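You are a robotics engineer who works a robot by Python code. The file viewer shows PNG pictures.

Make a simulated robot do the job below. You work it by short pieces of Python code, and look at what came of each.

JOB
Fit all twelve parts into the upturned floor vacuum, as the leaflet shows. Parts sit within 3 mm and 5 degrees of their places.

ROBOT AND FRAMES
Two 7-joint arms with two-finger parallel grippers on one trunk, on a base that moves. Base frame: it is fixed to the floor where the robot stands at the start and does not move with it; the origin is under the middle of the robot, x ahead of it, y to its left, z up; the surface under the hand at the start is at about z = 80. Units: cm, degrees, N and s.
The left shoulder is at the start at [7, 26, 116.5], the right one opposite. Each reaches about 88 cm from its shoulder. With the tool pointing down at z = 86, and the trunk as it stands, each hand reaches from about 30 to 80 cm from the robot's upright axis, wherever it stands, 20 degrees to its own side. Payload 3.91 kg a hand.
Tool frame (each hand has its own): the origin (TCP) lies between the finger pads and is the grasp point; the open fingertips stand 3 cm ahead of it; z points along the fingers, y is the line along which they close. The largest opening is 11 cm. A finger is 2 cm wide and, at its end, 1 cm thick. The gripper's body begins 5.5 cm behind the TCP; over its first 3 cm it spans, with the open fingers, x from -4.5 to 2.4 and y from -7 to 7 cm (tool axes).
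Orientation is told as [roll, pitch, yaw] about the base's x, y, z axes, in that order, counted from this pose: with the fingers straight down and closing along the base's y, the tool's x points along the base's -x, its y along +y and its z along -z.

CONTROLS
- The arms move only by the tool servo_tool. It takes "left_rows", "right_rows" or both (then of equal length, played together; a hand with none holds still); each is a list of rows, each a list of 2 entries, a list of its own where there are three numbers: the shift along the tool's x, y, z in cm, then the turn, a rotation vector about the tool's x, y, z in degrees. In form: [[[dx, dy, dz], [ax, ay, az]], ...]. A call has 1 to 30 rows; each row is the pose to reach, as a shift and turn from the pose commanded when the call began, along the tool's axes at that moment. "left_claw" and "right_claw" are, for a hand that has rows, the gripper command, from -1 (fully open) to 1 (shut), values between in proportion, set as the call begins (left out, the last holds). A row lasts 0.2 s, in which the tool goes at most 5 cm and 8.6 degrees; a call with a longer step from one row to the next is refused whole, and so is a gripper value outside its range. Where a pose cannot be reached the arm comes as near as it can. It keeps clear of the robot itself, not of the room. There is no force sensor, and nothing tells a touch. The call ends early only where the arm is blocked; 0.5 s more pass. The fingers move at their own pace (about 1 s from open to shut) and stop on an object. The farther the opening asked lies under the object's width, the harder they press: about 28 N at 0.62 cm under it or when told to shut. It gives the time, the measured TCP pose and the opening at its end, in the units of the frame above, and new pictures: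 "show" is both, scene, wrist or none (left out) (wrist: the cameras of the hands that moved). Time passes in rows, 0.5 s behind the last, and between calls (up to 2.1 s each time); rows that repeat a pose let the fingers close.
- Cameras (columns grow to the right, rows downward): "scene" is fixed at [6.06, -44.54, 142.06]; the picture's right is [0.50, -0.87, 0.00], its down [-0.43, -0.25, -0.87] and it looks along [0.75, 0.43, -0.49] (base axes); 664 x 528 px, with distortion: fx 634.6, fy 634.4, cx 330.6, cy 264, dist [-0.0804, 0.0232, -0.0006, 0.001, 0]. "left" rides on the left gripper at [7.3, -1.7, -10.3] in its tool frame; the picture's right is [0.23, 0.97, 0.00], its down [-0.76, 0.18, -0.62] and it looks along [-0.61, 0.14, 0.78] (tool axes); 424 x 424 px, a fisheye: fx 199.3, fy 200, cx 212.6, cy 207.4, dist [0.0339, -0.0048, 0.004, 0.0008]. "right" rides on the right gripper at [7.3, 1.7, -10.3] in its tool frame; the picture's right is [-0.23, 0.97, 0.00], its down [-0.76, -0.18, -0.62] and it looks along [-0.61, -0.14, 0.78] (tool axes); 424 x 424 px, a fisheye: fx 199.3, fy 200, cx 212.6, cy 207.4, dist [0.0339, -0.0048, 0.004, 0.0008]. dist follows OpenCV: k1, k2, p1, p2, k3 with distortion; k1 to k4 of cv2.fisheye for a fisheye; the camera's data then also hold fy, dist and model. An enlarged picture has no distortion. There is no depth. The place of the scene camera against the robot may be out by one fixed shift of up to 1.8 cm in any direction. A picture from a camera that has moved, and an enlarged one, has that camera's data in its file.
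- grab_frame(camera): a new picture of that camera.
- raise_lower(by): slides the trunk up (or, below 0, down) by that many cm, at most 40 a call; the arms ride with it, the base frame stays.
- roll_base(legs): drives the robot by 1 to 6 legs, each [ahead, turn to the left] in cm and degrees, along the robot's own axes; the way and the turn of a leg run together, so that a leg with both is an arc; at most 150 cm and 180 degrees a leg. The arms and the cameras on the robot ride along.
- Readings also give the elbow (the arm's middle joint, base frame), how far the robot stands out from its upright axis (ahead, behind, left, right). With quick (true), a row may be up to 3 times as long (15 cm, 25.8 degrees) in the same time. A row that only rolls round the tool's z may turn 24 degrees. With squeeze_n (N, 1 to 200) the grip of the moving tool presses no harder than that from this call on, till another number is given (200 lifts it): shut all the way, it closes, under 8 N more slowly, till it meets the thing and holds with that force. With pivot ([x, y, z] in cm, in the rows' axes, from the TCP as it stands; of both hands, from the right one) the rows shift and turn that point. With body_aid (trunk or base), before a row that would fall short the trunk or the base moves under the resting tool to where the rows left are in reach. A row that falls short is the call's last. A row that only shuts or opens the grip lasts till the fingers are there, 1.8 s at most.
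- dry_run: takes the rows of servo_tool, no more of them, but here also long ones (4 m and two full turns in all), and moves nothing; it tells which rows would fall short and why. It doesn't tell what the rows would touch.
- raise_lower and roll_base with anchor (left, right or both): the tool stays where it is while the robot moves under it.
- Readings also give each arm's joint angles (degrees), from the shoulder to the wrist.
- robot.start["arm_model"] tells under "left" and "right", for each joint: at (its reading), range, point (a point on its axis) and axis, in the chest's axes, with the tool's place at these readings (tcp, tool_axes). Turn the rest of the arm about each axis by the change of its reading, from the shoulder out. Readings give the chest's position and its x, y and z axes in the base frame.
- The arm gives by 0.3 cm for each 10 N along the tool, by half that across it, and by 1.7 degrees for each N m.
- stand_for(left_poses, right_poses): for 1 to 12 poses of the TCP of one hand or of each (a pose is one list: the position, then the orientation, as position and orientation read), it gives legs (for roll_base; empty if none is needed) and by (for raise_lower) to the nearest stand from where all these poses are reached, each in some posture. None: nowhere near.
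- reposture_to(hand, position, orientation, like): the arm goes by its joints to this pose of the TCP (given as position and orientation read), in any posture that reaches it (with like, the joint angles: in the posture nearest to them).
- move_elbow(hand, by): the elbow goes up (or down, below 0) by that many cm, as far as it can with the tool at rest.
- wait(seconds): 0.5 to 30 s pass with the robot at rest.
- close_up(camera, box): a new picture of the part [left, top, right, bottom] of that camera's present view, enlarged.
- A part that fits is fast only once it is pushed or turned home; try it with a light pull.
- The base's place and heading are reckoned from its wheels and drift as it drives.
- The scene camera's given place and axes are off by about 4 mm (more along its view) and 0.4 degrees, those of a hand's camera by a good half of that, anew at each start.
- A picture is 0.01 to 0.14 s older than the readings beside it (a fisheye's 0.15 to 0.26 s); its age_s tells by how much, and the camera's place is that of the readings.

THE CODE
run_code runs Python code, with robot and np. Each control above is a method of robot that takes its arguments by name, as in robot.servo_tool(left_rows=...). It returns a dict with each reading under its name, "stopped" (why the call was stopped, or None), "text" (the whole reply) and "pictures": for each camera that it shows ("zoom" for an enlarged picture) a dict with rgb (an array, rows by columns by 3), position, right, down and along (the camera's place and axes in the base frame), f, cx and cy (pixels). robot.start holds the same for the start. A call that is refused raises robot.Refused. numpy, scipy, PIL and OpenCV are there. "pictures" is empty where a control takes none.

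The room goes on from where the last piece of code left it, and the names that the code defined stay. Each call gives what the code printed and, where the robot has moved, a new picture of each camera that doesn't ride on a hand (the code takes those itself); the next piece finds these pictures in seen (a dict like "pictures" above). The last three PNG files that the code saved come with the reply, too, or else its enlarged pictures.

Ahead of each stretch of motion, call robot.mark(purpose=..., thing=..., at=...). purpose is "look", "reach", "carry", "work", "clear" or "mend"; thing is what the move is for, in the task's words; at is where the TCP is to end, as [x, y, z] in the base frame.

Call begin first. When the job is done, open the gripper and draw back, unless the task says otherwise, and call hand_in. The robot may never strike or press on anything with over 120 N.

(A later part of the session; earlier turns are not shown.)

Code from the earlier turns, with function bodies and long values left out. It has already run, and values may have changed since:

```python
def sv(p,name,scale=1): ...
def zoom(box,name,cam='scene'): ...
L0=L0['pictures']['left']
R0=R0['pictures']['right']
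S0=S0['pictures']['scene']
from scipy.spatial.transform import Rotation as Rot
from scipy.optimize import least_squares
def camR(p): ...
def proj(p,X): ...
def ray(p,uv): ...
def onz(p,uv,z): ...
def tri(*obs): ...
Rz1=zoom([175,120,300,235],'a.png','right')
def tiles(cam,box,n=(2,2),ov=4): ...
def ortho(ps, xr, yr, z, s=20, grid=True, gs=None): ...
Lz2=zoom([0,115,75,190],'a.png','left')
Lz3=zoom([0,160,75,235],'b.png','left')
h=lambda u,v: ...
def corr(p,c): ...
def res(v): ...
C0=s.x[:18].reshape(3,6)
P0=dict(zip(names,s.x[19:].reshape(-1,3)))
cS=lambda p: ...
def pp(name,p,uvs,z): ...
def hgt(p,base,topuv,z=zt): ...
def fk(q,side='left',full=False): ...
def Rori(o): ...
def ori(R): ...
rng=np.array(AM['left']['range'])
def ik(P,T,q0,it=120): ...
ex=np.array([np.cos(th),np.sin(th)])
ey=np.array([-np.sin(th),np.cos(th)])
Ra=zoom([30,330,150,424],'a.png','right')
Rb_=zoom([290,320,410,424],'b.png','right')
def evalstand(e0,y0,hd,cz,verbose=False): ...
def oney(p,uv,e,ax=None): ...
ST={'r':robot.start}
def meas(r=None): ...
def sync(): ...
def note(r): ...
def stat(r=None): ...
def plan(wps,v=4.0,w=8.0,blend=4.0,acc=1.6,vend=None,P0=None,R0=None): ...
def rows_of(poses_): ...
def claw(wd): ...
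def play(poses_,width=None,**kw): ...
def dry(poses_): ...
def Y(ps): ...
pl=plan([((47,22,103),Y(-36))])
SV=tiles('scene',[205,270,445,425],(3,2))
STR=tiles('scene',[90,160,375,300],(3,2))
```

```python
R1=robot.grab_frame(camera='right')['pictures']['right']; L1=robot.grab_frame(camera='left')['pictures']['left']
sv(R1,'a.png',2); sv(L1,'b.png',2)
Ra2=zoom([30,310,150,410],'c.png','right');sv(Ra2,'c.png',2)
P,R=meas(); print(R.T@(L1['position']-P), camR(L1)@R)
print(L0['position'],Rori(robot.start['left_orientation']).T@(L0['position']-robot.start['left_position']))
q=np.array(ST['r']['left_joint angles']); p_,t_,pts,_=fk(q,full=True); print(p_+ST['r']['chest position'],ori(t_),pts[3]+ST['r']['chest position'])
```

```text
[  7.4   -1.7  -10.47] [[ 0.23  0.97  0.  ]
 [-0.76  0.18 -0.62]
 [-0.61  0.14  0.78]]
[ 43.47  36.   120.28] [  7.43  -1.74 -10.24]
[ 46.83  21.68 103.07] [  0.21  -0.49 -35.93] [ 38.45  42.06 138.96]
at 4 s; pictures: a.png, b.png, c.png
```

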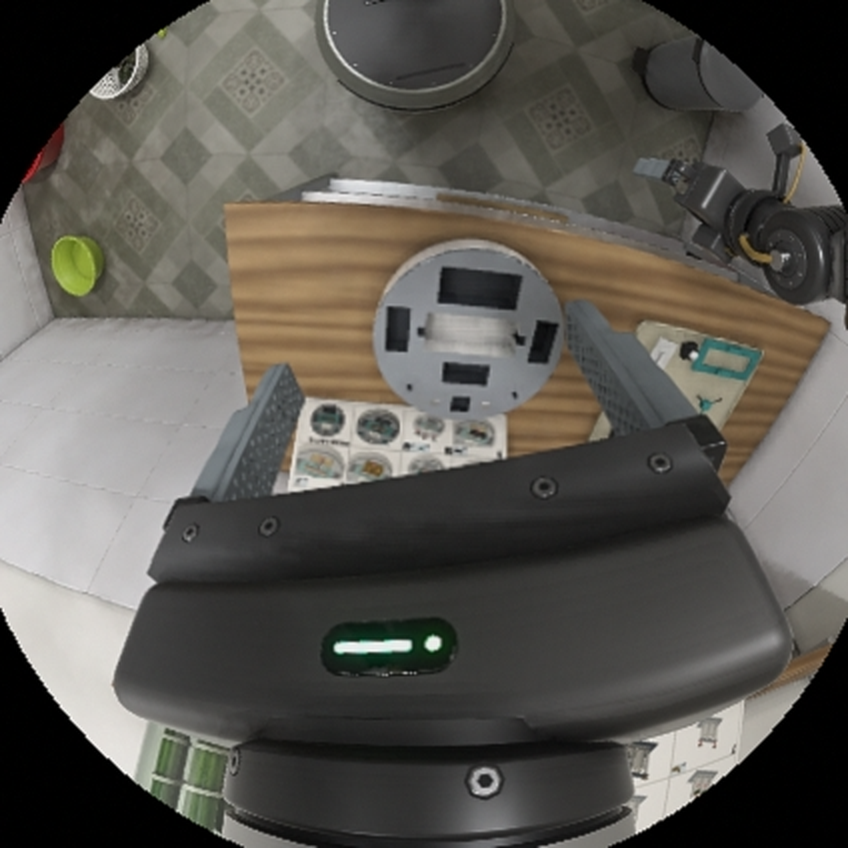

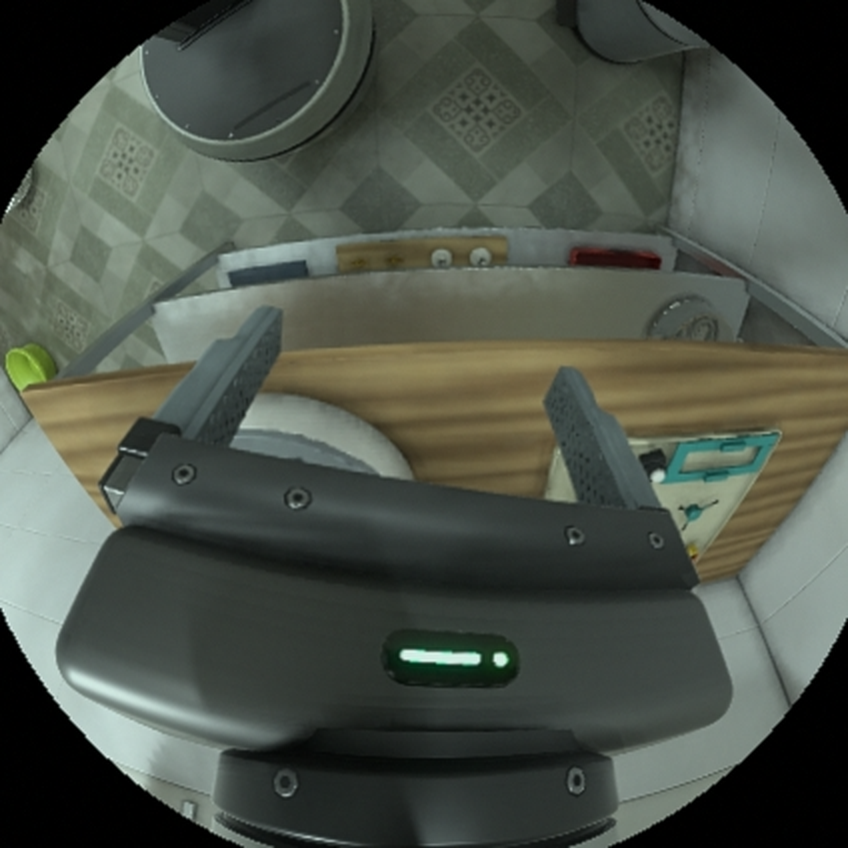

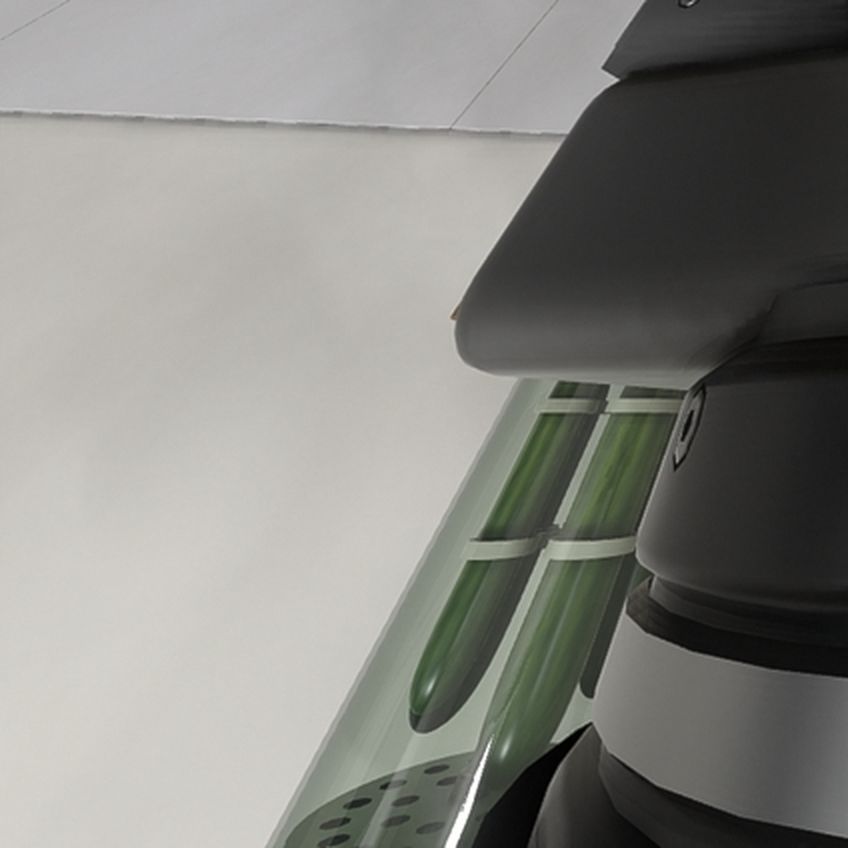

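```python
X,e=tri((Ra,h(300,551)),(Ra2,h(450,320))); print(X,e,X[:2]@ex,X[:2]@ey)
def ik5(P,T,q0,q5):
    def f(v):
        q=np.r_[v[:4],q5,v[4:]]; p,t=fk(q); return np.r_[p-P,20*Rot.from_matrix(T@t.T).as_rotvec()]
    lo=np.delete(rng[:,0],4);hi=np.delete(rng[:,1],4)
    s=least_squares(f,np.clip(np.delete(q0,4),lo+1,hi-1),bounds=(lo,hi),max_nfev=25)
    return np.r_[s.x[:4],q5,s.x[4:]],np.linalg.norm(s.fun)
test=[(112.4,17.3,95,-38),(120.4,37.5,94,-59),(118.5,44.6,94,-20),(100,20,97,-70),(85,8,98,-100),(82,0.5,96,-100),(81.4,-9.7,96,-108),(75.3,-7.7,98,-108),(68,-6,103,-108),(84.1,31.9,84,-29.5),(82,38,85,-70),(64.5,-16.7,91,-198.3),(76,-18,91,-100)]
def clear(e0,y0,hd,cz,q5s=(-64,-78)):
    B=np.r_[e0*ex+y0*ey,cz]; Rb=Rot.from_euler('z',hd,degrees=True).as_matrix(); out=[]
    for x,y,z,ps in test:
        Pp=Rb.T@(np.array([x,y,z])-B); Tt=Rb.T@Y(ps); s=''
        q0,e0_=ik(Pp,Tt,np.array([100,50,-110,80,-70,10,np.clip(ps-hd+120,-150,150)]),60)
        for q5 in q5s:
            q,e=ik5(Pp,Tt,q0,q5); E=Rb@fk(q,full=True)[2][3]+B
            c=np.hypot(max(0,85-E[:2]@ex),max(0,137.6-E[2]))
            s+=f' | q5 {q5}: err {e:.1f} elb ex {E[:2]@ex:.0f} z {E[2]:.0f} clr {c:.1f}'
        print((x,y,z),f'best q5 {q0[4]:.0f} q4 {q0[3]:.0f} e {e0_:.1f}',s)
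for st in [(19.5,42,-72,125),(19.5,48,-76,125),(19.5,46,-72,121)]:
    print(st); clear(*st)
```

```text
[ 72.85 -53.   139.64] [0.05 0.05] 86.50104524988237 -25.188462160198256
(19.5, 42, -72, 125)
(112.4, 17.3, 95) best q5 -79 q4 67 e 0.0  | q5 -64: err 1.2 elb ex 80 z 129 clr 10.2 | q5 -78: err 0.0 elb ex 80 z 126 clr 12.7
(120.4, 37.5, 94) best q5 -79 q4 34 e 0.0  | q5 -64: err 0.0 elb ex 77 z 127 clr 13.2 | q5 -78: err 0.0 elb ex 78 z 124 clr 15.4
(118.5, 44.6, 94) best q5 -66 q4 52 e 0.0  | q5 -64: err 0.0 elb ex 74 z 128 clr 15.1 | q5 -78: err 0.0 elb ex 74 z 125 clr 17.3
(100, 20, 97) best q5 -84 q4 107 e 2.0  | q5 -64: err 0.0 elb ex 76 z 133 clr 9.7 | q5 -78: err 0.0 elb ex 76 z 128 clr 12.7
(85, 8, 98) best q5 -76 q4 124 e 0.0  | q5 -64: err 0.0 elb ex 81 z 135 clr 5.2 | q5 -78: err 0.0 elb ex 81 z 130 clr 8.8
(82, 0.5, 96) best q5 -72 q4 114 e 0.0  | q5 -64: err 0.0 elb ex 81 z 133 clr 6.1 | q5 -78: err 0.0 elb ex 82 z 128 clr 10.4
(81.4, -9.7, 96) best q5 -70 q4 91 e 0.0  | q5 -64: err 0.0 elb ex 80 z 132 clr 7.8 | q5 -78: err 0.0 elb ex 81 z 127 clr 11.2
(75.3, -7.7, 98) best q5 -70 q4 104 e 0.0  | q5 -64: err 0.0 elb ex 79 z 134 clr 7.1 | q5 -78: err 0.0 elb ex 80 z 129 clr 9.7
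(68, -6, 103) best q5 -69 q4 115 e 0.0  | q5 -64: err 0.0 elb ex 76 z 139 clr 8.9 | q5 -78: err 0.0 elb ex 78 z 134 clr 7.9
(84.1, 31.9, 84) best q5 -44 q4 134 e 0.0  | q5 -64: err 0.0 elb ex 70 z 120 clr 23.1 | q5 -78: err 0.0 elb ex 67 z 116 clr 28.5
(82, 38, 85) best q5 -26 q4 138 e 0.0  | q5 -64: err 0.0 elb ex 63 z 121 clr 27.8 | q5 -78: err 1.4 elb ex 60 z 115 clr 33.8
(64.5, -16.7, 91) best q5 -67 q4 82 e 0.0  | q5 -64: err 0.0 elb ex 72 z 127 clr 16.3 | q5 -78: err 0.0 elb ex 73 z 123 clr 19.0
(76, -18, 91) best q5 -69 q4 69 e 0.0  | q5 -64: err 0.0 elb ex 75 z 127 clr 14.5 | q5 -78: err 0.0 elb ex 76 z 122 clr 17.6
(19.5, 48, -76, 125)
(112.4, 17.3, 95) best q5 -79 q4 69 e 0.0  | q5 -64: err 1.4 elb ex 81 z 129 clr 9.6 | q5 -78: err 0.0 elb ex 81 z 126 clr 12.1
(120.4, 37.5, 94) best q5 -77 q4 51 e 0.0  | q5 -64: err 0.0 elb ex 77 z 128 clr 12.1 | q5 -78: err 0.0 elb ex 77 z 125 clr 15.0
(118.5, 44.6, 94) best q5 -60 q4 66 e 0.0  | q5 -64: err 0.0 elb ex 74 z 129 clr 14.5 | q5 -78: err 0.0 elb ex 73 z 125 clr 17.3
(100, 20, 97) best q5 -84 q4 108 e 1.9  | q5 -64: err 0.0 elb ex 79 z 133 clr 7.7 | q5 -78: err 0.0 elb ex 79 z 128 clr 11.2
(85, 8, 98) best q5 -75 q4 121 e 0.0  | q5 -64: err 0.0 elb ex 82 z 135 clr 4.4 | q5 -78: err 0.0 elb ex 83 z 129 clr 8.5
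(82, 0.5, 96) best q5 -72 q4 108 e 0.0  | q5 -64: err 0.0 elb ex 81 z 133 clr 6.2 | q5 -78: err 0.0 elb ex 82 z 128 clr 10.4
(81.4, -9.7, 96) best q5 -70 q4 84 e 0.0  | q5 -64: err 0.0 elb ex 79 z 132 clr 8.7 | q5 -78: err 0.0 elb ex 80 z 127 clr 11.7
(75.3, -7.7, 98) best q5 -70 q4 96 e 0.0  | q5 -64: err 0.0 elb ex 78 z 134 clr 8.1 | q5 -78: err 0.0 elb ex 79 z 129 clr 10.2
(68, -6, 103) best q5 -69 q4 107 e 0.0  | q5 -64: err 0.0 elb ex 75 z 138 clr 10.0 | q5 -78: err 0.0 elb ex 77 z 134 clr 9.0
(84.1, 31.9, 84) best q5 -51 q4 136 e 0.0  | q5 -64: err 0.0 elb ex 75 z 120 clr 20.3 | q5 -78: err 0.0 elb ex 72 z 115 clr 25.5
(82, 38, 85) best q5 -34 q4 142 e 0.0  | q5 -64: err 0.0 elb ex 70 z 120 clr 23.1 | q5 -78: err 0.0 elb ex 67 z 116 clr 28.1
(64.5, -16.7, 91) best q5 -68 q4 70 e 0.0  | q5 -64: err 0.0 elb ex 70 z 127 clr 18.7 | q5 -78: err 0.0 elb ex 71 z 122 clr 20.9
(76, -18, 91) best q5 -70 q4 56 e 0.0  | q5 -64: err 0.0 elb ex 73 z 126 clr 16.8 | q5 -78: err 0.0 elb ex 73 z 122 clr 19.3
(19.5, 46, -72, 121)
(112.4, 17.3, 95) best q5 -82 q4 68 e 0.0  | q5 -64: err 2.7 elb ex 80 z 127 clr 11.9 | q5 -78: err 0.0 elb ex 80 z 126 clr 12.9
(120.4, 37.5, 94) best q5 -84 q4 42 e 2.6  | q5 -64: err 0.0 elb ex 77 z 127 clr 13.3 | q5 -78: err 0.0 elb ex 77 z 124 clr 15.8
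(118.5, 44.6, 94) best q5 -62 q4 65 e 0.0  | q5 -64: err 0.0 elb ex 73 z 128 clr 15.5 | q5 -78: err 0.0 elb ex 73 z 124 clr 18.0
(100, 20, 97) best q5 -84 q4 108 e 3.4  | q5 -64: err 7.7 elb ex 79 z 126 clr 13.3 | q5 -78: err 2.4 elb ex 78 z 127 clr 12.8
(85, 8, 98) best q5 -76 q4 121 e 0.0  | q5 -64: err 0.0 elb ex 80 z 134 clr 6.1 | q5 -78: err 0.0 elb ex 81 z 129 clr 9.3
(82, 0.5, 96) best q5 -72 q4 109 e 0.0  | q5 -64: err 0.0 elb ex 80 z 132 clr 7.4 | q5 -78: err 0.0 elb ex 81 z 127 clr 11.1
(81.4, -9.7, 96) best q5 -71 q4 85 e 0.0  | q5 -64: err 0.0 elb ex 78 z 131 clr 10.0 | q5 -78: err 0.0 elb ex 79 z 127 clr 12.5
(75.3, -7.7, 98) best q5 -70 q4 97 e 0.0  | q5 -64: err 0.0 elb ex 77 z 133 clr 9.5 | q5 -78: err 0.0 elb ex 78 z 129 clr 11.2
(68, -6, 103) best q5 -69 q4 107 e 0.0  | q5 -64: err 0.0 elb ex 74 z 138 clr 11.4 | q5 -78: err 0.0 elb ex 76 z 133 clr 10.3
(84.1, 31.9, 84) best q5 -64 q4 141 e 0.9  | q5 -64: err 0.4 elb ex 74 z 120 clr 20.5 | q5 -78: err 0.6 elb ex 72 z 115 clr 26.0
(82, 38, 85) best q5 -49 q4 144 e 2.2  | q5 -64: err 1.3 elb ex 69 z 121 clr 23.7 | q5 -78: err 1.6 elb ex 66 z 116 clr 29.0
(64.5, -16.7, 91) best q5 -68 q4 73 e 0.0  | q5 -64: err 0.0 elb ex 69 z 126 clr 19.3 | q5 -78: err 0.0 elb ex 70 z 122 clr 21.2
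(76, -18, 91) best q5 -71 q4 59 e 0.0  | q5 -64: err 0.0 elb ex 72 z 125 clr 17.6 | q5 -78: err 0.0 elb ex 73 z 122 clr 19.8
at 4 s; pictures: none, as the robot has not moved
```

```python
B=18.3*ex+47*ey; print(B)
for uv in [(560,20),(572,28),(600,50),(630,62)]:
    X=onz(L1,h(*uv),2); print(X,np.linalg.norm(X[:2]-B)-28.4)
def legsim(legs,s=(0,0.21,-0.1)):
    x,y,t=s
    for a,d in legs:
        c=a if abs(d)<1e-6 else a*np.sin(np.radians(d/2))/np.radians(d/2)
        x+=c*np.cos(np.radians(t+d/2)); y+=c*np.sin(np.radians(t+d/2)); t+=d
    return np.array([x,y,t])
s=least_squares(lambda v:legsim([(10,v[0]),(v[1],0),(0,v[2])])-[*B,-75],[-120,-53,47]); v=s.x
legs=[[10,round(v[0],1)],[round(v[1],1),0],[0,round(v[2],1)]]; print(legs)
robot.mark(purpose='reach',thing='battery',at=[65,-1,103])
r=note(robot.roll_base(legs=legs)); sync(); print(r['text'])
```

```text
[33.14 38.02]
[20.7  68.82  2.  ] 4.815989955844756
[23.47 71.14  2.  ] 6.102125332703245
[30.75 76.58  2.  ] 10.230694750307435
[35.45 84.06  2.  ] 17.692457216767046
[[10, np.float64(-122.9)], [np.float64(-53.7), 0], [0, np.float64(48.0)]]
time_s: 14.8
left_position: [66.5, 0.52, 103.0]
left_orientation: [0.2, -0.2, -109.1]
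left_grip_width: 11.02
left_joint angles: [116.0, 29.2, -120.9, 118.2, -64.1, 11.6, 139.7]
left_elbow: [83.41, 14.48, 138.82]
right_position: [37.6, -6.37, 134.07]
right_orientation: [0.0, -0.1, -73.2]
right_grip_width: 11.02
right_joint angles: [161.7, 0.8, -138.1, 95.7, -34.7, 67.3, -172.2]
right_elbow: [14.89, 11.66, 160.33]
trunk travel left (down, up): [-76.2, 17.8]
robot x, y, heading: [32.06, 38.98, -73.1]
stands out: [52.2, 28.4, 49.8, 33.0]
chest position: [32.03, 39.07, 125.12]
chest axes: [[0.2895, -0.9572, -0.0002], [0.9572, 0.2895, 0.0002], [-0.0001, -0.0002, 1.0]]
at 15 s; pictures: scene
```

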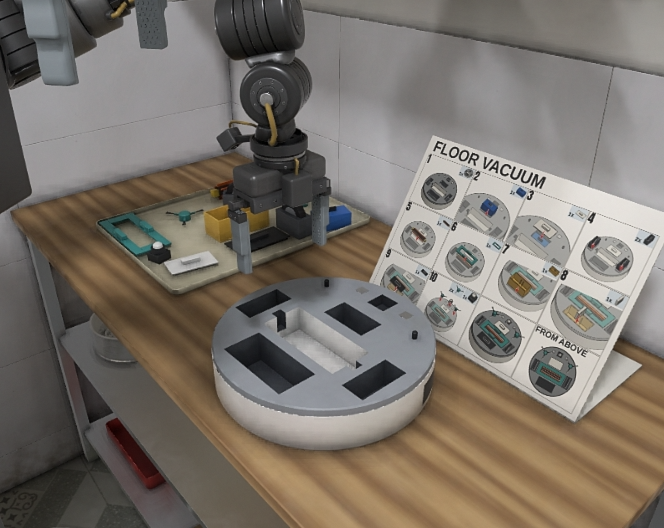

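```python
VIEWS={}
def frame(cam): return robot.grab_frame(camera=cam)['pictures'][cam]
def cover_pts(cam,Xs,fr=None,size=None,cc=None):
    """enlarged tiles that cover the world points Xs"""
    fr=fr or frame(cam); uv=proj(fr if cc is None else cc(fr),np.array(Xs))
    W,H=(664,528) if cam=='scene' else (424,424)
    l,t=np.clip(uv.min(0)-3,0,[W,H]); r,b=np.clip(uv.max(0)+3,0,[W,H])
    sx,sy=(size or ((100,78) if cam=='scene' else (70,70)))
    n=(max(1,int(np.ceil((r-l)/sx))),max(1,int(np.ceil((b-t)/sy))))
    return tiles(cam,[l,t,r,b],n)
fL=frame('left'); fR=frame('right'); sv(fL,'a.png',2); sv(fR,'b.png',2)
vc=np.array([68.5,-5.5,87.1]); ring=[vc+17*np.array([np.cos(a),np.sin(a),0]) for a in np.linspace(0,6.28,24)]
tl=cover_pts('left',ring,fL); tr=cover_pts('right',ring,fR); print(len(tl),len(tr))
VIEWS['v1']=dict(fr=fL,t=tl,r=ST['r']); VIEWS['r1']=dict(fr=fR,t=tr,r=ST['r'])
ortho(tl,(50,88),(-24,14),87.13,s=24,gs=2).save('c.png')
P,R=meas(); print(R.T@(fL['position']-P))
```

```text
12 4
[  7.34  -1.73 -10.4 ]
at 15 s; pictures: a.png, b.png, c.png
```

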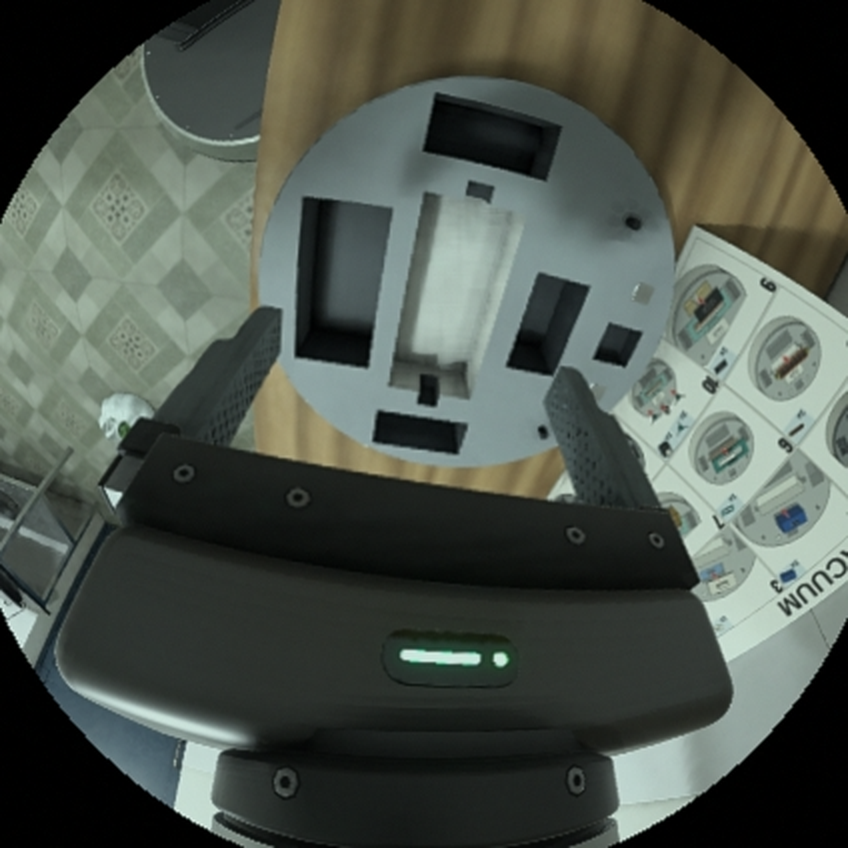

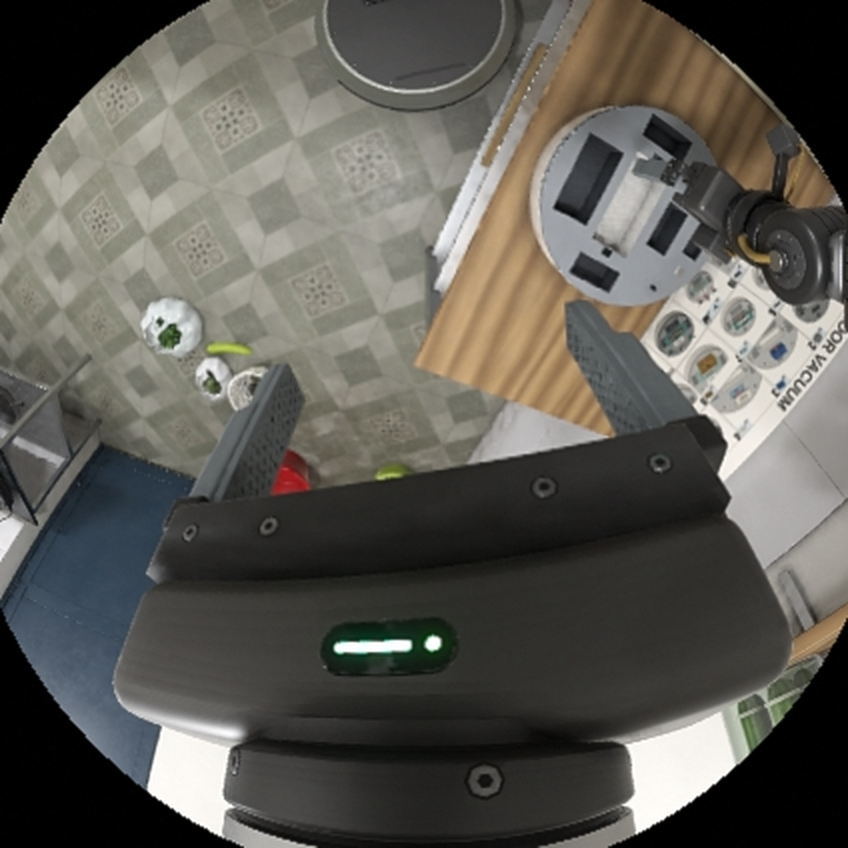

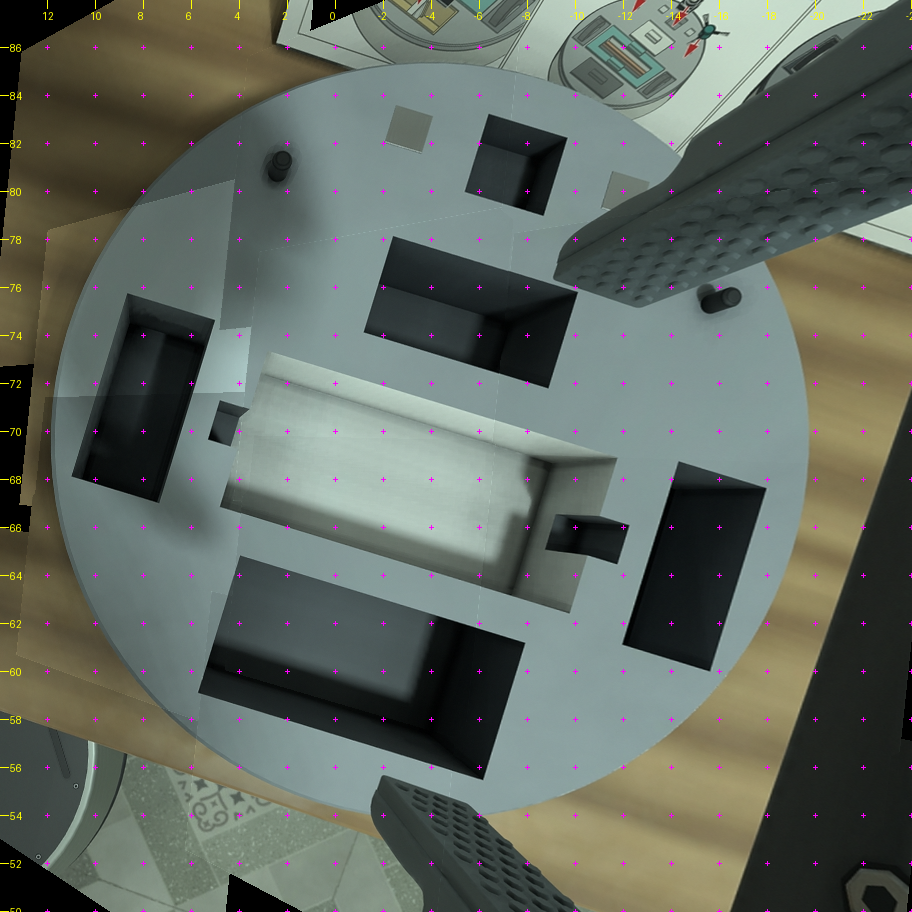

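```python
from scipy.ndimage import map_coordinates, gaussian_filter
def camof(p): return np.array(p['position'],float),camR(p)
def cc(cam,c):
    C,Rc=cam; return C+Rc.T@c[:3], Rot.from_rotvec(np.radians(c[3:6])).as_matrix()@Rc
def withcam(p,cam):
    q=dict(p); q['position']=cam[0]; q['right'],q['down'],q['along']=cam[1]; return q
def wt(ts,cam): return [withcam(p,cam) for p in ts]
_sm={}
def smooth(p):
    k=id(p['rgb'])
    if k not in _sm: _sm[k]=(p['rgb'],gaussian_filter(np.sqrt(p['rgb'].astype(np.float32)+4)*16,(0.8,0.8,0)))
    return _sm[k][1]
def measure(ts,cam,X,T,d=0.3,thr=4.0,near=0.0):
    """find the edge nearest to each model point; returns idx, plane normals in camera axes"""
    C,Rc=cam; c=(X-C)@Rc.T; t=T@Rc.T; N=len(X)
    best=np.zeros(N); which=-np.ones(N,int); z=np.maximum(c[:,2],1e-3)
    for i,p in enumerate(ts):
        u=p['f']*c[:,0]/z+p['cx']; v=p['f']*c[:,1]/z+p['cy']; H,W=p['rgb'].shape[:2]
        m=np.minimum(np.minimum(u,W-1-u),np.minimum(v,H-1-v)); sc=np.where((m>4)&(c[:,2]>0),p['f']*(1+np.minimum(m,40)/40),0)
        k=sc>best; which[k]=i; best[k]=sc[k]
    idx=[];ns=[]
    for j in np.where(which>=0)[0]:
        p=ts[which[j]]; im=smooth(p); f=p['f']; H,W=im.shape[:2]
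        x=c[j,:2]/c[j,2]; tt=(t[j,:2]-x*t[j,2]); 
        if np.linalg.norm(tt)<0.15: continue
        tt/=np.linalg.norm(tt); n=np.array([-tt[1],tt[0]]); uv=f*x+[p['cx'],p['cy']]
        w=max(3,d*f/c[j,2]); s=np.arange(-w-1,w+1.01,.5)
        G=uv[None,None]+s[:,None,None]*n+np.array([-3,-1.5,0,1.5,3])[None,:,None]*tt
        pr=np.stack([map_coordinates(im[...,k],[G[...,1],G[...,0]],order=1,mode='nearest').mean(1) for k in range(3)],1)
        g=np.linalg.norm(pr[2:]-pr[:-2],axis=1)/np.sqrt(3); ss=s[1:-1]
        k=np.argmax(g*np.exp(-near*(ss/w)**2))
        while 0<k<len(g)-1 and max(g[k-1],g[k+1])>g[k]: k+=1 if g[k+1]>g[k-1] else -1
        if k==0 or k==len(g)-1 or g[k]<thr: continue
        o=ss[k]+.5*.5*(g[k-1]-g[k+1])/(g[k-1]-2*g[k]+g[k+1]-1e-9)
        m=np.r_[x+o*n/f,1]; nn=np.cross(m,np.r_[tt,0]); idx.append(j); ns.append(nn/np.linalg.norm(nn))
    return np.array(idx,int),np.array(ns).reshape(-1,3)
def eres(cam,X,ms):   # residual in cm
    idx,ns=ms; return (((X[idx]-cam[0])@cam[1].T)*ns).sum(1)
def seg(a,b,n=8,m=.1):
    a=np.array(a,float);b=np.array(b,float); s=np.linspace(m,1-m,n)[:,None]
    return a+(b-a)*s,np.tile((b-a)/np.linalg.norm(b-a),(n,1))
def rect(u,v,hu,hv,z,n=8,m=.1,sides=(0,1,2,3)):
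    c=[(u+hu,v-hv,z),(u+hu,v+hv,z),(u-hu,v+hv,z),(u-hu,v-hv,z)]   # sides: +u,+v,-u,-v
    return [seg(c[i],c[(i+1)%4],n,m) for i in sides]
def circ(u,v,r,z,n=24,a0=0,a1=360):
    a=np.radians(np.linspace(a0,a1,n,endpoint=(a1-a0<360)))
    return [(np.stack([u+r*np.cos(a),v+r*np.sin(a),z+0*a],1),np.stack([-np.sin(a),np.cos(a),0*a],1))]
def cat(L): return np.vstack([l[0] for l in L]),np.vstack([l[1] for l in L])
def Rz(a): a=np.radians(a); return np.array([[np.cos(a),-np.sin(a),0],[np.sin(a),np.cos(a),0],[0,0,1]])
def place(M,pose):
    R=Rz(pose[3])
    if len(pose)>4: R=R@Rot.from_euler('xy',pose[4:6],degrees=True).as_matrix()
    return M[0]@R.T+pose[:3],M[1]@R.T
# vacuum: bin u,hu,hv | roller | battery | caster | wheel u,v,hu,hv
D0=np.array([-9.85,2.96,6.18, -1.76,3.37,7.55, 5.64,2.09,4.0, 12.08,1.69,1.69, -1.76,12.0,3.97,1.89])
def vac(D,use=('bin','rol','bat','cas','wl','wr')):
    L=[]
    if 'bin' in use: L+=rect(D[0],0,D[1],D[2],0,10)
    if 'rol' in use: L+=rect(D[3],0,D[4],D[5],0,10,sides=(0,2))+[seg((D[3]+a*1.2,b*D[5],0),(D[3]+a*D[4],b*D[5],0),3,.2) for a in(1,-1) for b in (1,-1)]
    if 'bat' in use: L+=rect(D[6],0,D[7],D[8],0,8)
    if 'cas' in use: L+=rect(D[9],0,D[10],D[11],0,6)
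    if 'wl' in use: L+=rect(D[12],D[13],D[14],D[15],0,8)
    if 'wr' in use: L+=rect(D[12],-D[13],D[14],D[15],0,8)
    return cat(L)
def overlay(ts,cam,Xs,name,box=None,s=None):
    pass
# scene tiles from before: initial pose of vacuum in old frame
binc=np.mean([P0[k] for k in P0 if k.startswith('bin')],0); casc=np.mean([P0[k] for k in P0 if k.startswith('cas')],0)
a=np.degrees(np.arctan2(*(casc-binc)[1::-1])); Vold=np.r_[binc+Rz(a)@[9.85,0,0],a]; print(Vold)
Vnew=np.array([69.6,-3.96,87.13,-17.0])
def fitcam(ts,cam,M,ds=(.5,.2,.1),prior=(.5,.5),thr=4,verbose=True):
    c=np.zeros(6)
    for d in ds:
        ms=measure(ts,cc(cam,c),*M,d=d,thr=thr)
        s=least_squares(lambda c:np.r_[eres(cc(cam,c),M[0],ms)/.02,c[:3]/prior[0],c[3:]/prior[1]],c,loss='soft_l1'); c=s.x
    r=eres(cc(cam,c),M[0],ms)
    if verbose: print('n',len(r),'of',len(M[0]),'med',np.median(np.abs(r)).round(4),'c',c)
    return c
cams={'S':camof(cS(SV[0])),'v1':camof(fL),'r1':camof(fR),'R0':camof(corr(Rz1,C0[1])),'L0':camof(corr(Lz2,C0[2]))}
TS={'S':SV,'v1':tl,'r1':tr,'R0':[Rz1],'L0':[Lz2,Lz3]}
cs={}
for k in cams:
    cs[k]=fitcam(TS[k],cams[k],place(vac(D0),Vnew if k in('v1','r1') else Vold))
ortho(wt(tr,cc(cams['r1'],cs['r1'])),(50,88),(-24,14),87.13,s=16,gs=2).save('a.png')
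```

```text
[ 69.93  -5.9   87.13 -18.42]
n 186 of 192 med 0.0149 c [-0.09  0.34  0.27 -0.19 -0.05  0.09]
n 189 of 192 med 0.0149 c [-0.03  0.04  0.06 -0.1  -0.08 -0.02]
n 178 of 192 med 0.0141 c [-0.4   0.2   0.1  -0.07 -0.21 -0.11]
n 188 of 192 med 0.0129 c [ 0.19  0.04 -0.14 -0.02  0.16  0.08]
n 179 of 192 med 0.0105 c [ 0.13  0.2   0.01 -0.17  0.07 -0.12]
at 15 s; pictures: a.png
```

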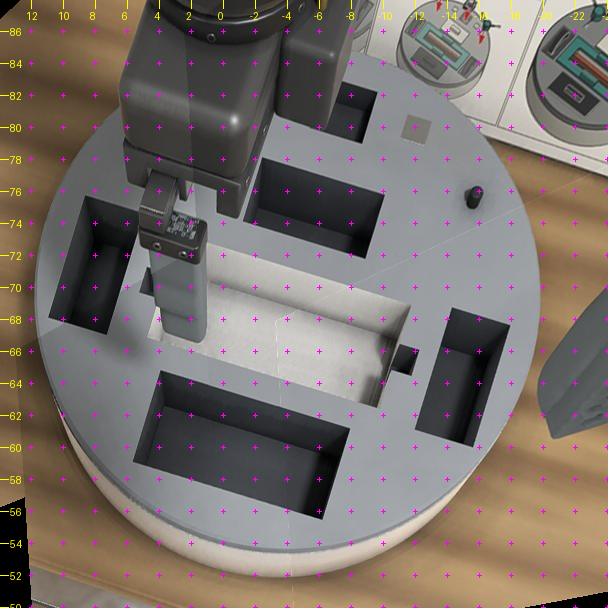

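```python
nom={'S':camof(S0),'v1':camof(fL),'r1':camof(fR),'R0':camof(R0),'L0':camof(L0)}
keys=list(nom); MS={k:measure(TS[k],cc(cams[k],cs[k]),*place(vac(D0),Vnew if k in('v1','r1') else Vold),d=.12) for k in keys}
def unpack(v):
    D=v[:16]; Vo=v[16:20]; Vn=np.r_[v[20:22],v[18],v[22]]; hL=v[23:29]; hR=v[29:35]; pv=v[35:].reshape(-1,6)
    cm={k:cc(nom[k],pv[i]+(0 if k=='S' else hL if k in('v1','L0') else hR)) for i,k in enumerate(keys)}
    return D,Vo,Vn,hL,hR,pv,cm
def res(v):
    D,Vo,Vn,hL,hR,pv,cm=unpack(v); r=[]; M=vac(D)
    for k in keys:
        e=eres(cm[k],place(M,Vn if k in('v1','r1') else Vo)[0],MS[k])/.015; r.append(np.sign(e)*np.sqrt(np.log1p(e*e)))
    r+=[hL/[.15,.15,.2,.15,.15,.15],hR/[.15,.15,.2,.15,.15,.15],pv[0]/[1,1,1,.3,.3,.3],(pv[1:]/[.04,.04,.04,.07,.07,.07]).ravel()]
    return np.concatenate(r)
v0=np.r_[D0,Vold,Vnew[[0,1,3]],np.zeros(12+30)]
def relc(a,b):  # c with cc(a,c)=b
    return np.r_[a[1]@(b[0]-a[0]),np.degrees(Rot.from_matrix(b[1]@a[1].T).as_rotvec())]
for i,k in enumerate(keys): v0[35+6*i:41+6*i]=relc(nom[k],cc(cams[k],cs[k]))
v0[0]=D0[0]
def res2(v): return np.r_[res(v),(v[3]+1.76)/.001]
s=least_squares(res2,v0); D,Vo,Vn,hL,hR,pv,cm=unpack(s.x)
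np.set_printoptions(precision=3)
print('D',D);print(Vo,Vn);print('hL',hL,'hR',hR);print(pv)
for k in keys: print(k,np.median(np.abs(eres(cm[k],place(vac(D),Vn if k in('v1','r1') else Vo)[0],MS[k]))))
F1=zoom([105,140,165,200],'a.png','left');sv(F1,'a.png',2)
F2=zoom([260,170,320,230],'b.png','left');sv(F2,'b.png',2)
Fs=zoom([215,170,345,280],'c.png')
```

```text
D [-9.84   2.985  6.194 -1.76   3.392  7.602  5.619  2.082  3.998 12.01   1.683  1.701 -1.764 11.975  3.977  1.904]
[ 69.711  -5.961  87.091 -18.327] [ 69.69   -3.723  87.091 -17.02 ]
hL [ 0.132 -0.123 -0.077 -0.18   0.138  0.046] hR [-0.086  0.058 -0.122 -0.023 -0.061 -0.037]
[[-0.729  1.426  1.521  0.002  0.037  0.273]
 [ 0.019 -0.02   0.03   0.01   0.002  0.033]
 [-0.018 -0.035  0.035 -0.052  0.021  0.004]
 [ 0.012  0.039 -0.039  0.047 -0.034 -0.012]
 [-0.01   0.012 -0.033 -0.049  0.028 -0.023]]
S 0.0035973766563690557
v1 0.004152766973704924
r1 0.0029961951518826524
R0 0.00694972853830178
L0 0.005830095288029469
at 15 s; pictures: a.png, b.png, c.png
```

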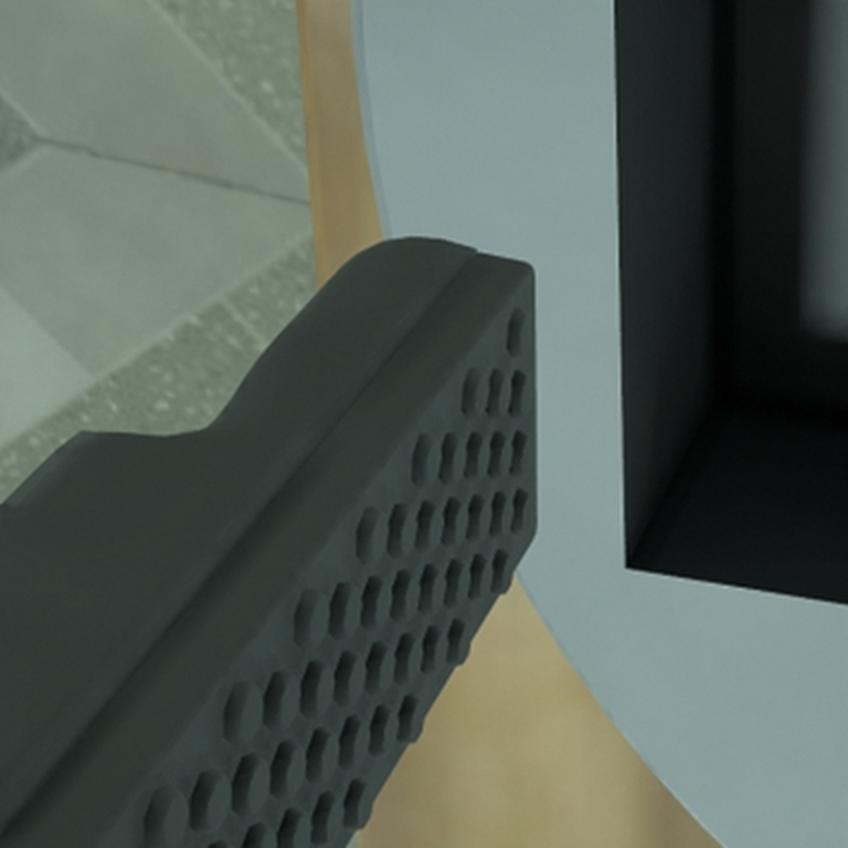

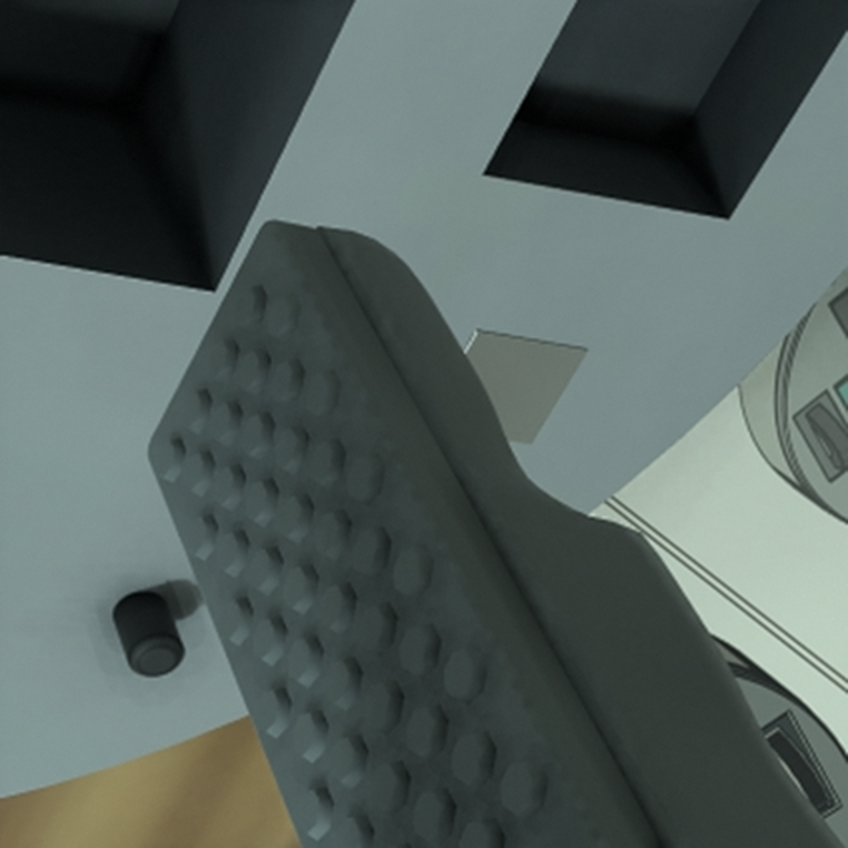

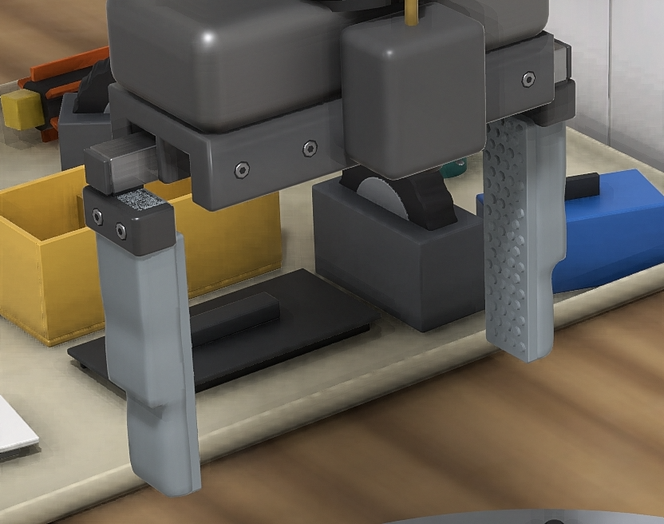

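```python
def tonew(cam):
    R=Rz(Vn[3]-Vo[3]); return R@(cam[0]-Vo[:3])+Vn[:3], cam[1]@R.T
CS=tonew(cm['S']); CV1=cm['v1']; CR1=cm['r1']
Sc=lambda p: withcam(p,CS)
P,R=meas()
camT=np.array([7.3,-1.7,-10.3])
print('cam in tool', R.T@(CV1[0]-P))
Pc=fL['position']-R@camT; print('tcp by cam',Pc,'reading',P)
for nm,pl_,uv,us in [('+y +x',F2,(268,218),(486,342)),('+y -x',F2,(147,453),(529,363)),('-y -x',F1,(537,538),(200,488))]:
    X,e=tri((withcam(pl_,CV1),h(*uv)),(Sc(Fs),us)); print(nm,R.T@(X-Pc),e)
for nm,pl_,uv in [('+y +x',F2,(268,218)),('+y -x',F2,(147,453)),('-y +x',F1,(535,263)),('-y -x',F1,(537,538))]:
    X=onz(withcam(pl_,CV1),h(*uv),Pc[2]-3); print(nm,R.T@(X-Pc))
def vframe(ts,ur,vr,z,s=40,gs=1):
    # top view in the vacuum's frame
    R=Rz(Vn[3]); out=[]
    for p in ts:
        C,Rc=camof(p); out.append(withcam(p,(R.T@(C-Vn[:3]),Rc@R)))
    return ortho(out,ur,vr,z,s=s,gs=gs)
vframe(wt(tl,CV1),(-14,16),(-15,15),0,s=32).save('a.png')
vframe(wt(SV,CS),(-14,16),(-15,15),0,s=32).save('b.png')
vframe(wt([Lz2,Lz3],tonew(cm['L0'])),(-14,16),(-15,15),0,s=32).save('c.png')
```

```text
cam in tool [  7.513  -1.62  -10.349]
tcp by cam [ 66.48    0.57  103.102] reading [ 66.5    0.52 103.  ]
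+y +x [0.821 5.58  3.297] [0.041 0.041]
+y -x [-1.118  5.591  3.222] [0.01 0.01]
-y -x [-1.153 -5.583  3.186] [0.038 0.038]
+y +x [0.938 5.474 3.016]
+y -x [-0.997  5.495  3.023]
-y +x [ 0.902 -5.497  2.978]
-y -x [-1.043 -5.491  2.985]
at 15 s; pictures: a.png, b.png, c.png
```

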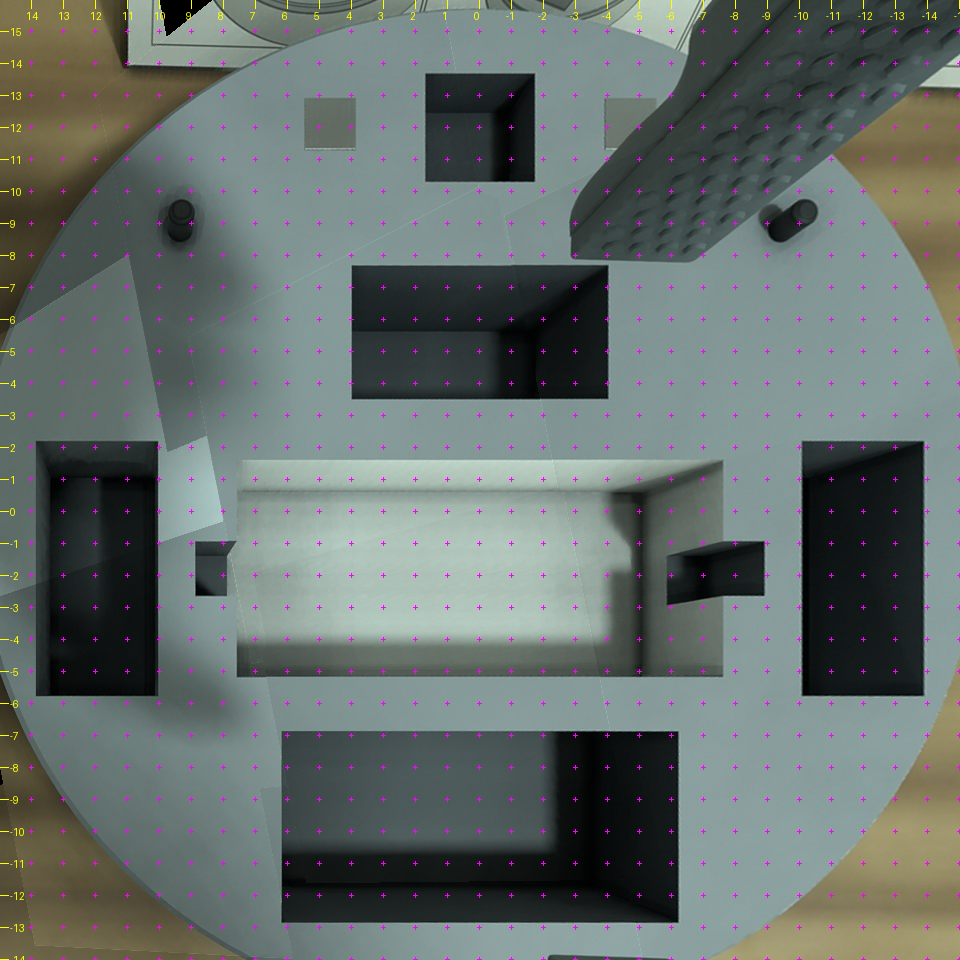

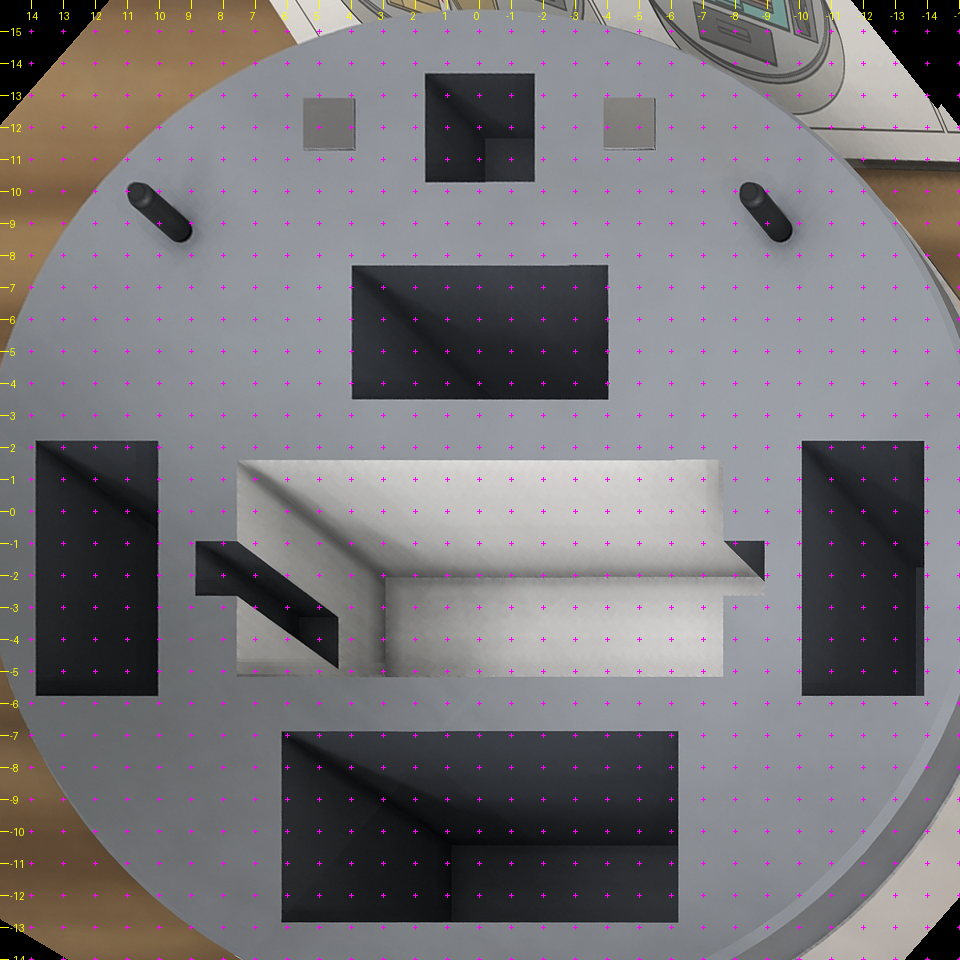

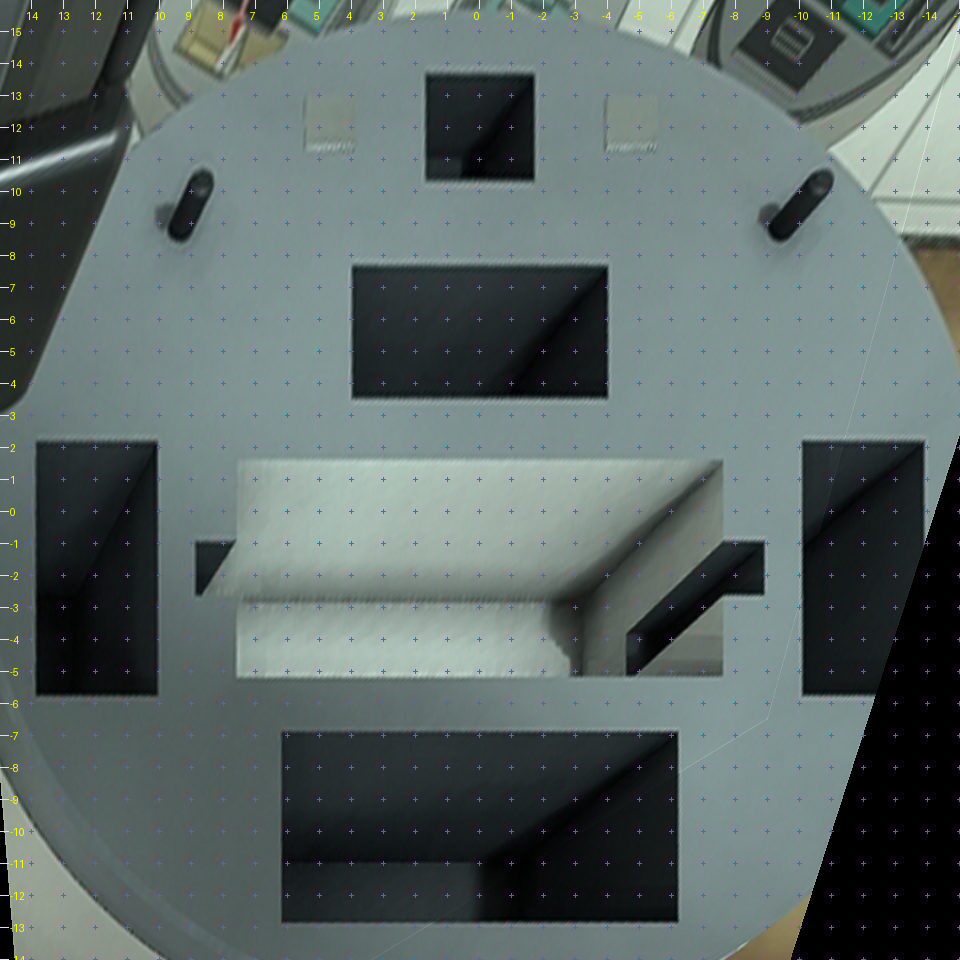

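```python
def invac(cam): R=Rz(Vn[3]); return R.T@(cam[0]-Vn[:3])
def dep(cam,app,real):
    C=invac(cam); a=np.array([16-app[1]/32,15-app[0]/32]); r=np.array([16-real[1]/32,15-real[0]/32])
    return C[2]*((r-C[:2])/(a-C[:2])-1)
print('roller',dep(CS,(385,576),(237,460)),'notch',dep(CS,(338,617),(237,541)),'bin',dep(CS,(451,845),(282,732)))
print('caster',dep(CS,(485,139),(425,74)),'wheel',dep(CS,(916,568),(802,441)),'bat',dep(CV1,(536,331),(608,266)),'post',dep(CS,(136,191),(181,231)),dep(CS,(748,191),(780,231)))
print('ex,ey heading new',-19.8+Vn[3]-Vo[3])
th=np.radians(-19.8+Vn[3]-Vo[3]); ex=np.array([np.cos(th),np.sin(th)]); ey=np.array([-np.sin(th),np.cos(th)])
print('vac ex new',Vn[:2]@ex,'old',Vo[:2]@np.array([.9409,-.3387]))
def o2n(p): return (Rz(Vn[3]-Vo[3])@(np.r_[p[:2],0]-np.r_[Vo[:2],0]))[:2]+Vn[:2]
for nm,p in [('bat',(112.4,17.3)),('cover',(84.1,31.9)),('wh1',(106.7,22.9)),('wh2',(109.7,39)),('roller',(118.5,44.6)),('guard',(87.5,50.5)),('bin',(101.1,33.6)),('filter',(120.4,37.5)),('lid',(98,26.2)),('br1',(99.3,46.7)),('br2',(118.5,28.3)),('caster',(82,38))]: print(nm,o2n(np.array(p)))
for i in (2,4): sv(STR[i],f'{"ab"[i//2-1]}.png',1.5)
sv(STR[1],'c.png',1.5)
```

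```text
roller [4.137 4.177] notch [2.787 2.781] bin [4.921 4.944]
caster [1.791 1.789] wheel [4.505 4.487] bat [4.702 4.73 ] post [-1.133 -1.121] [-1.133 -1.12 ]
ex,ey heading new -18.49367130240543
vac ex new 67.27205277183349 old 67.61036308209192
bat [111.837  20.506]
cover [83.212 34.457]
wh1 [106.011  25.974]
wh2 [108.643  42.138]
roller [117.314  47.938]
guard [86.187 53.129]
bin [100.169  36.544]
filter [119.375  40.883]
lid [97.238 29.075]
br1 [98.071 49.599]
br2 [117.685  31.642]
caster [80.973 40.507]
at 15 s; pictures: a.png, b.png, c.png
```

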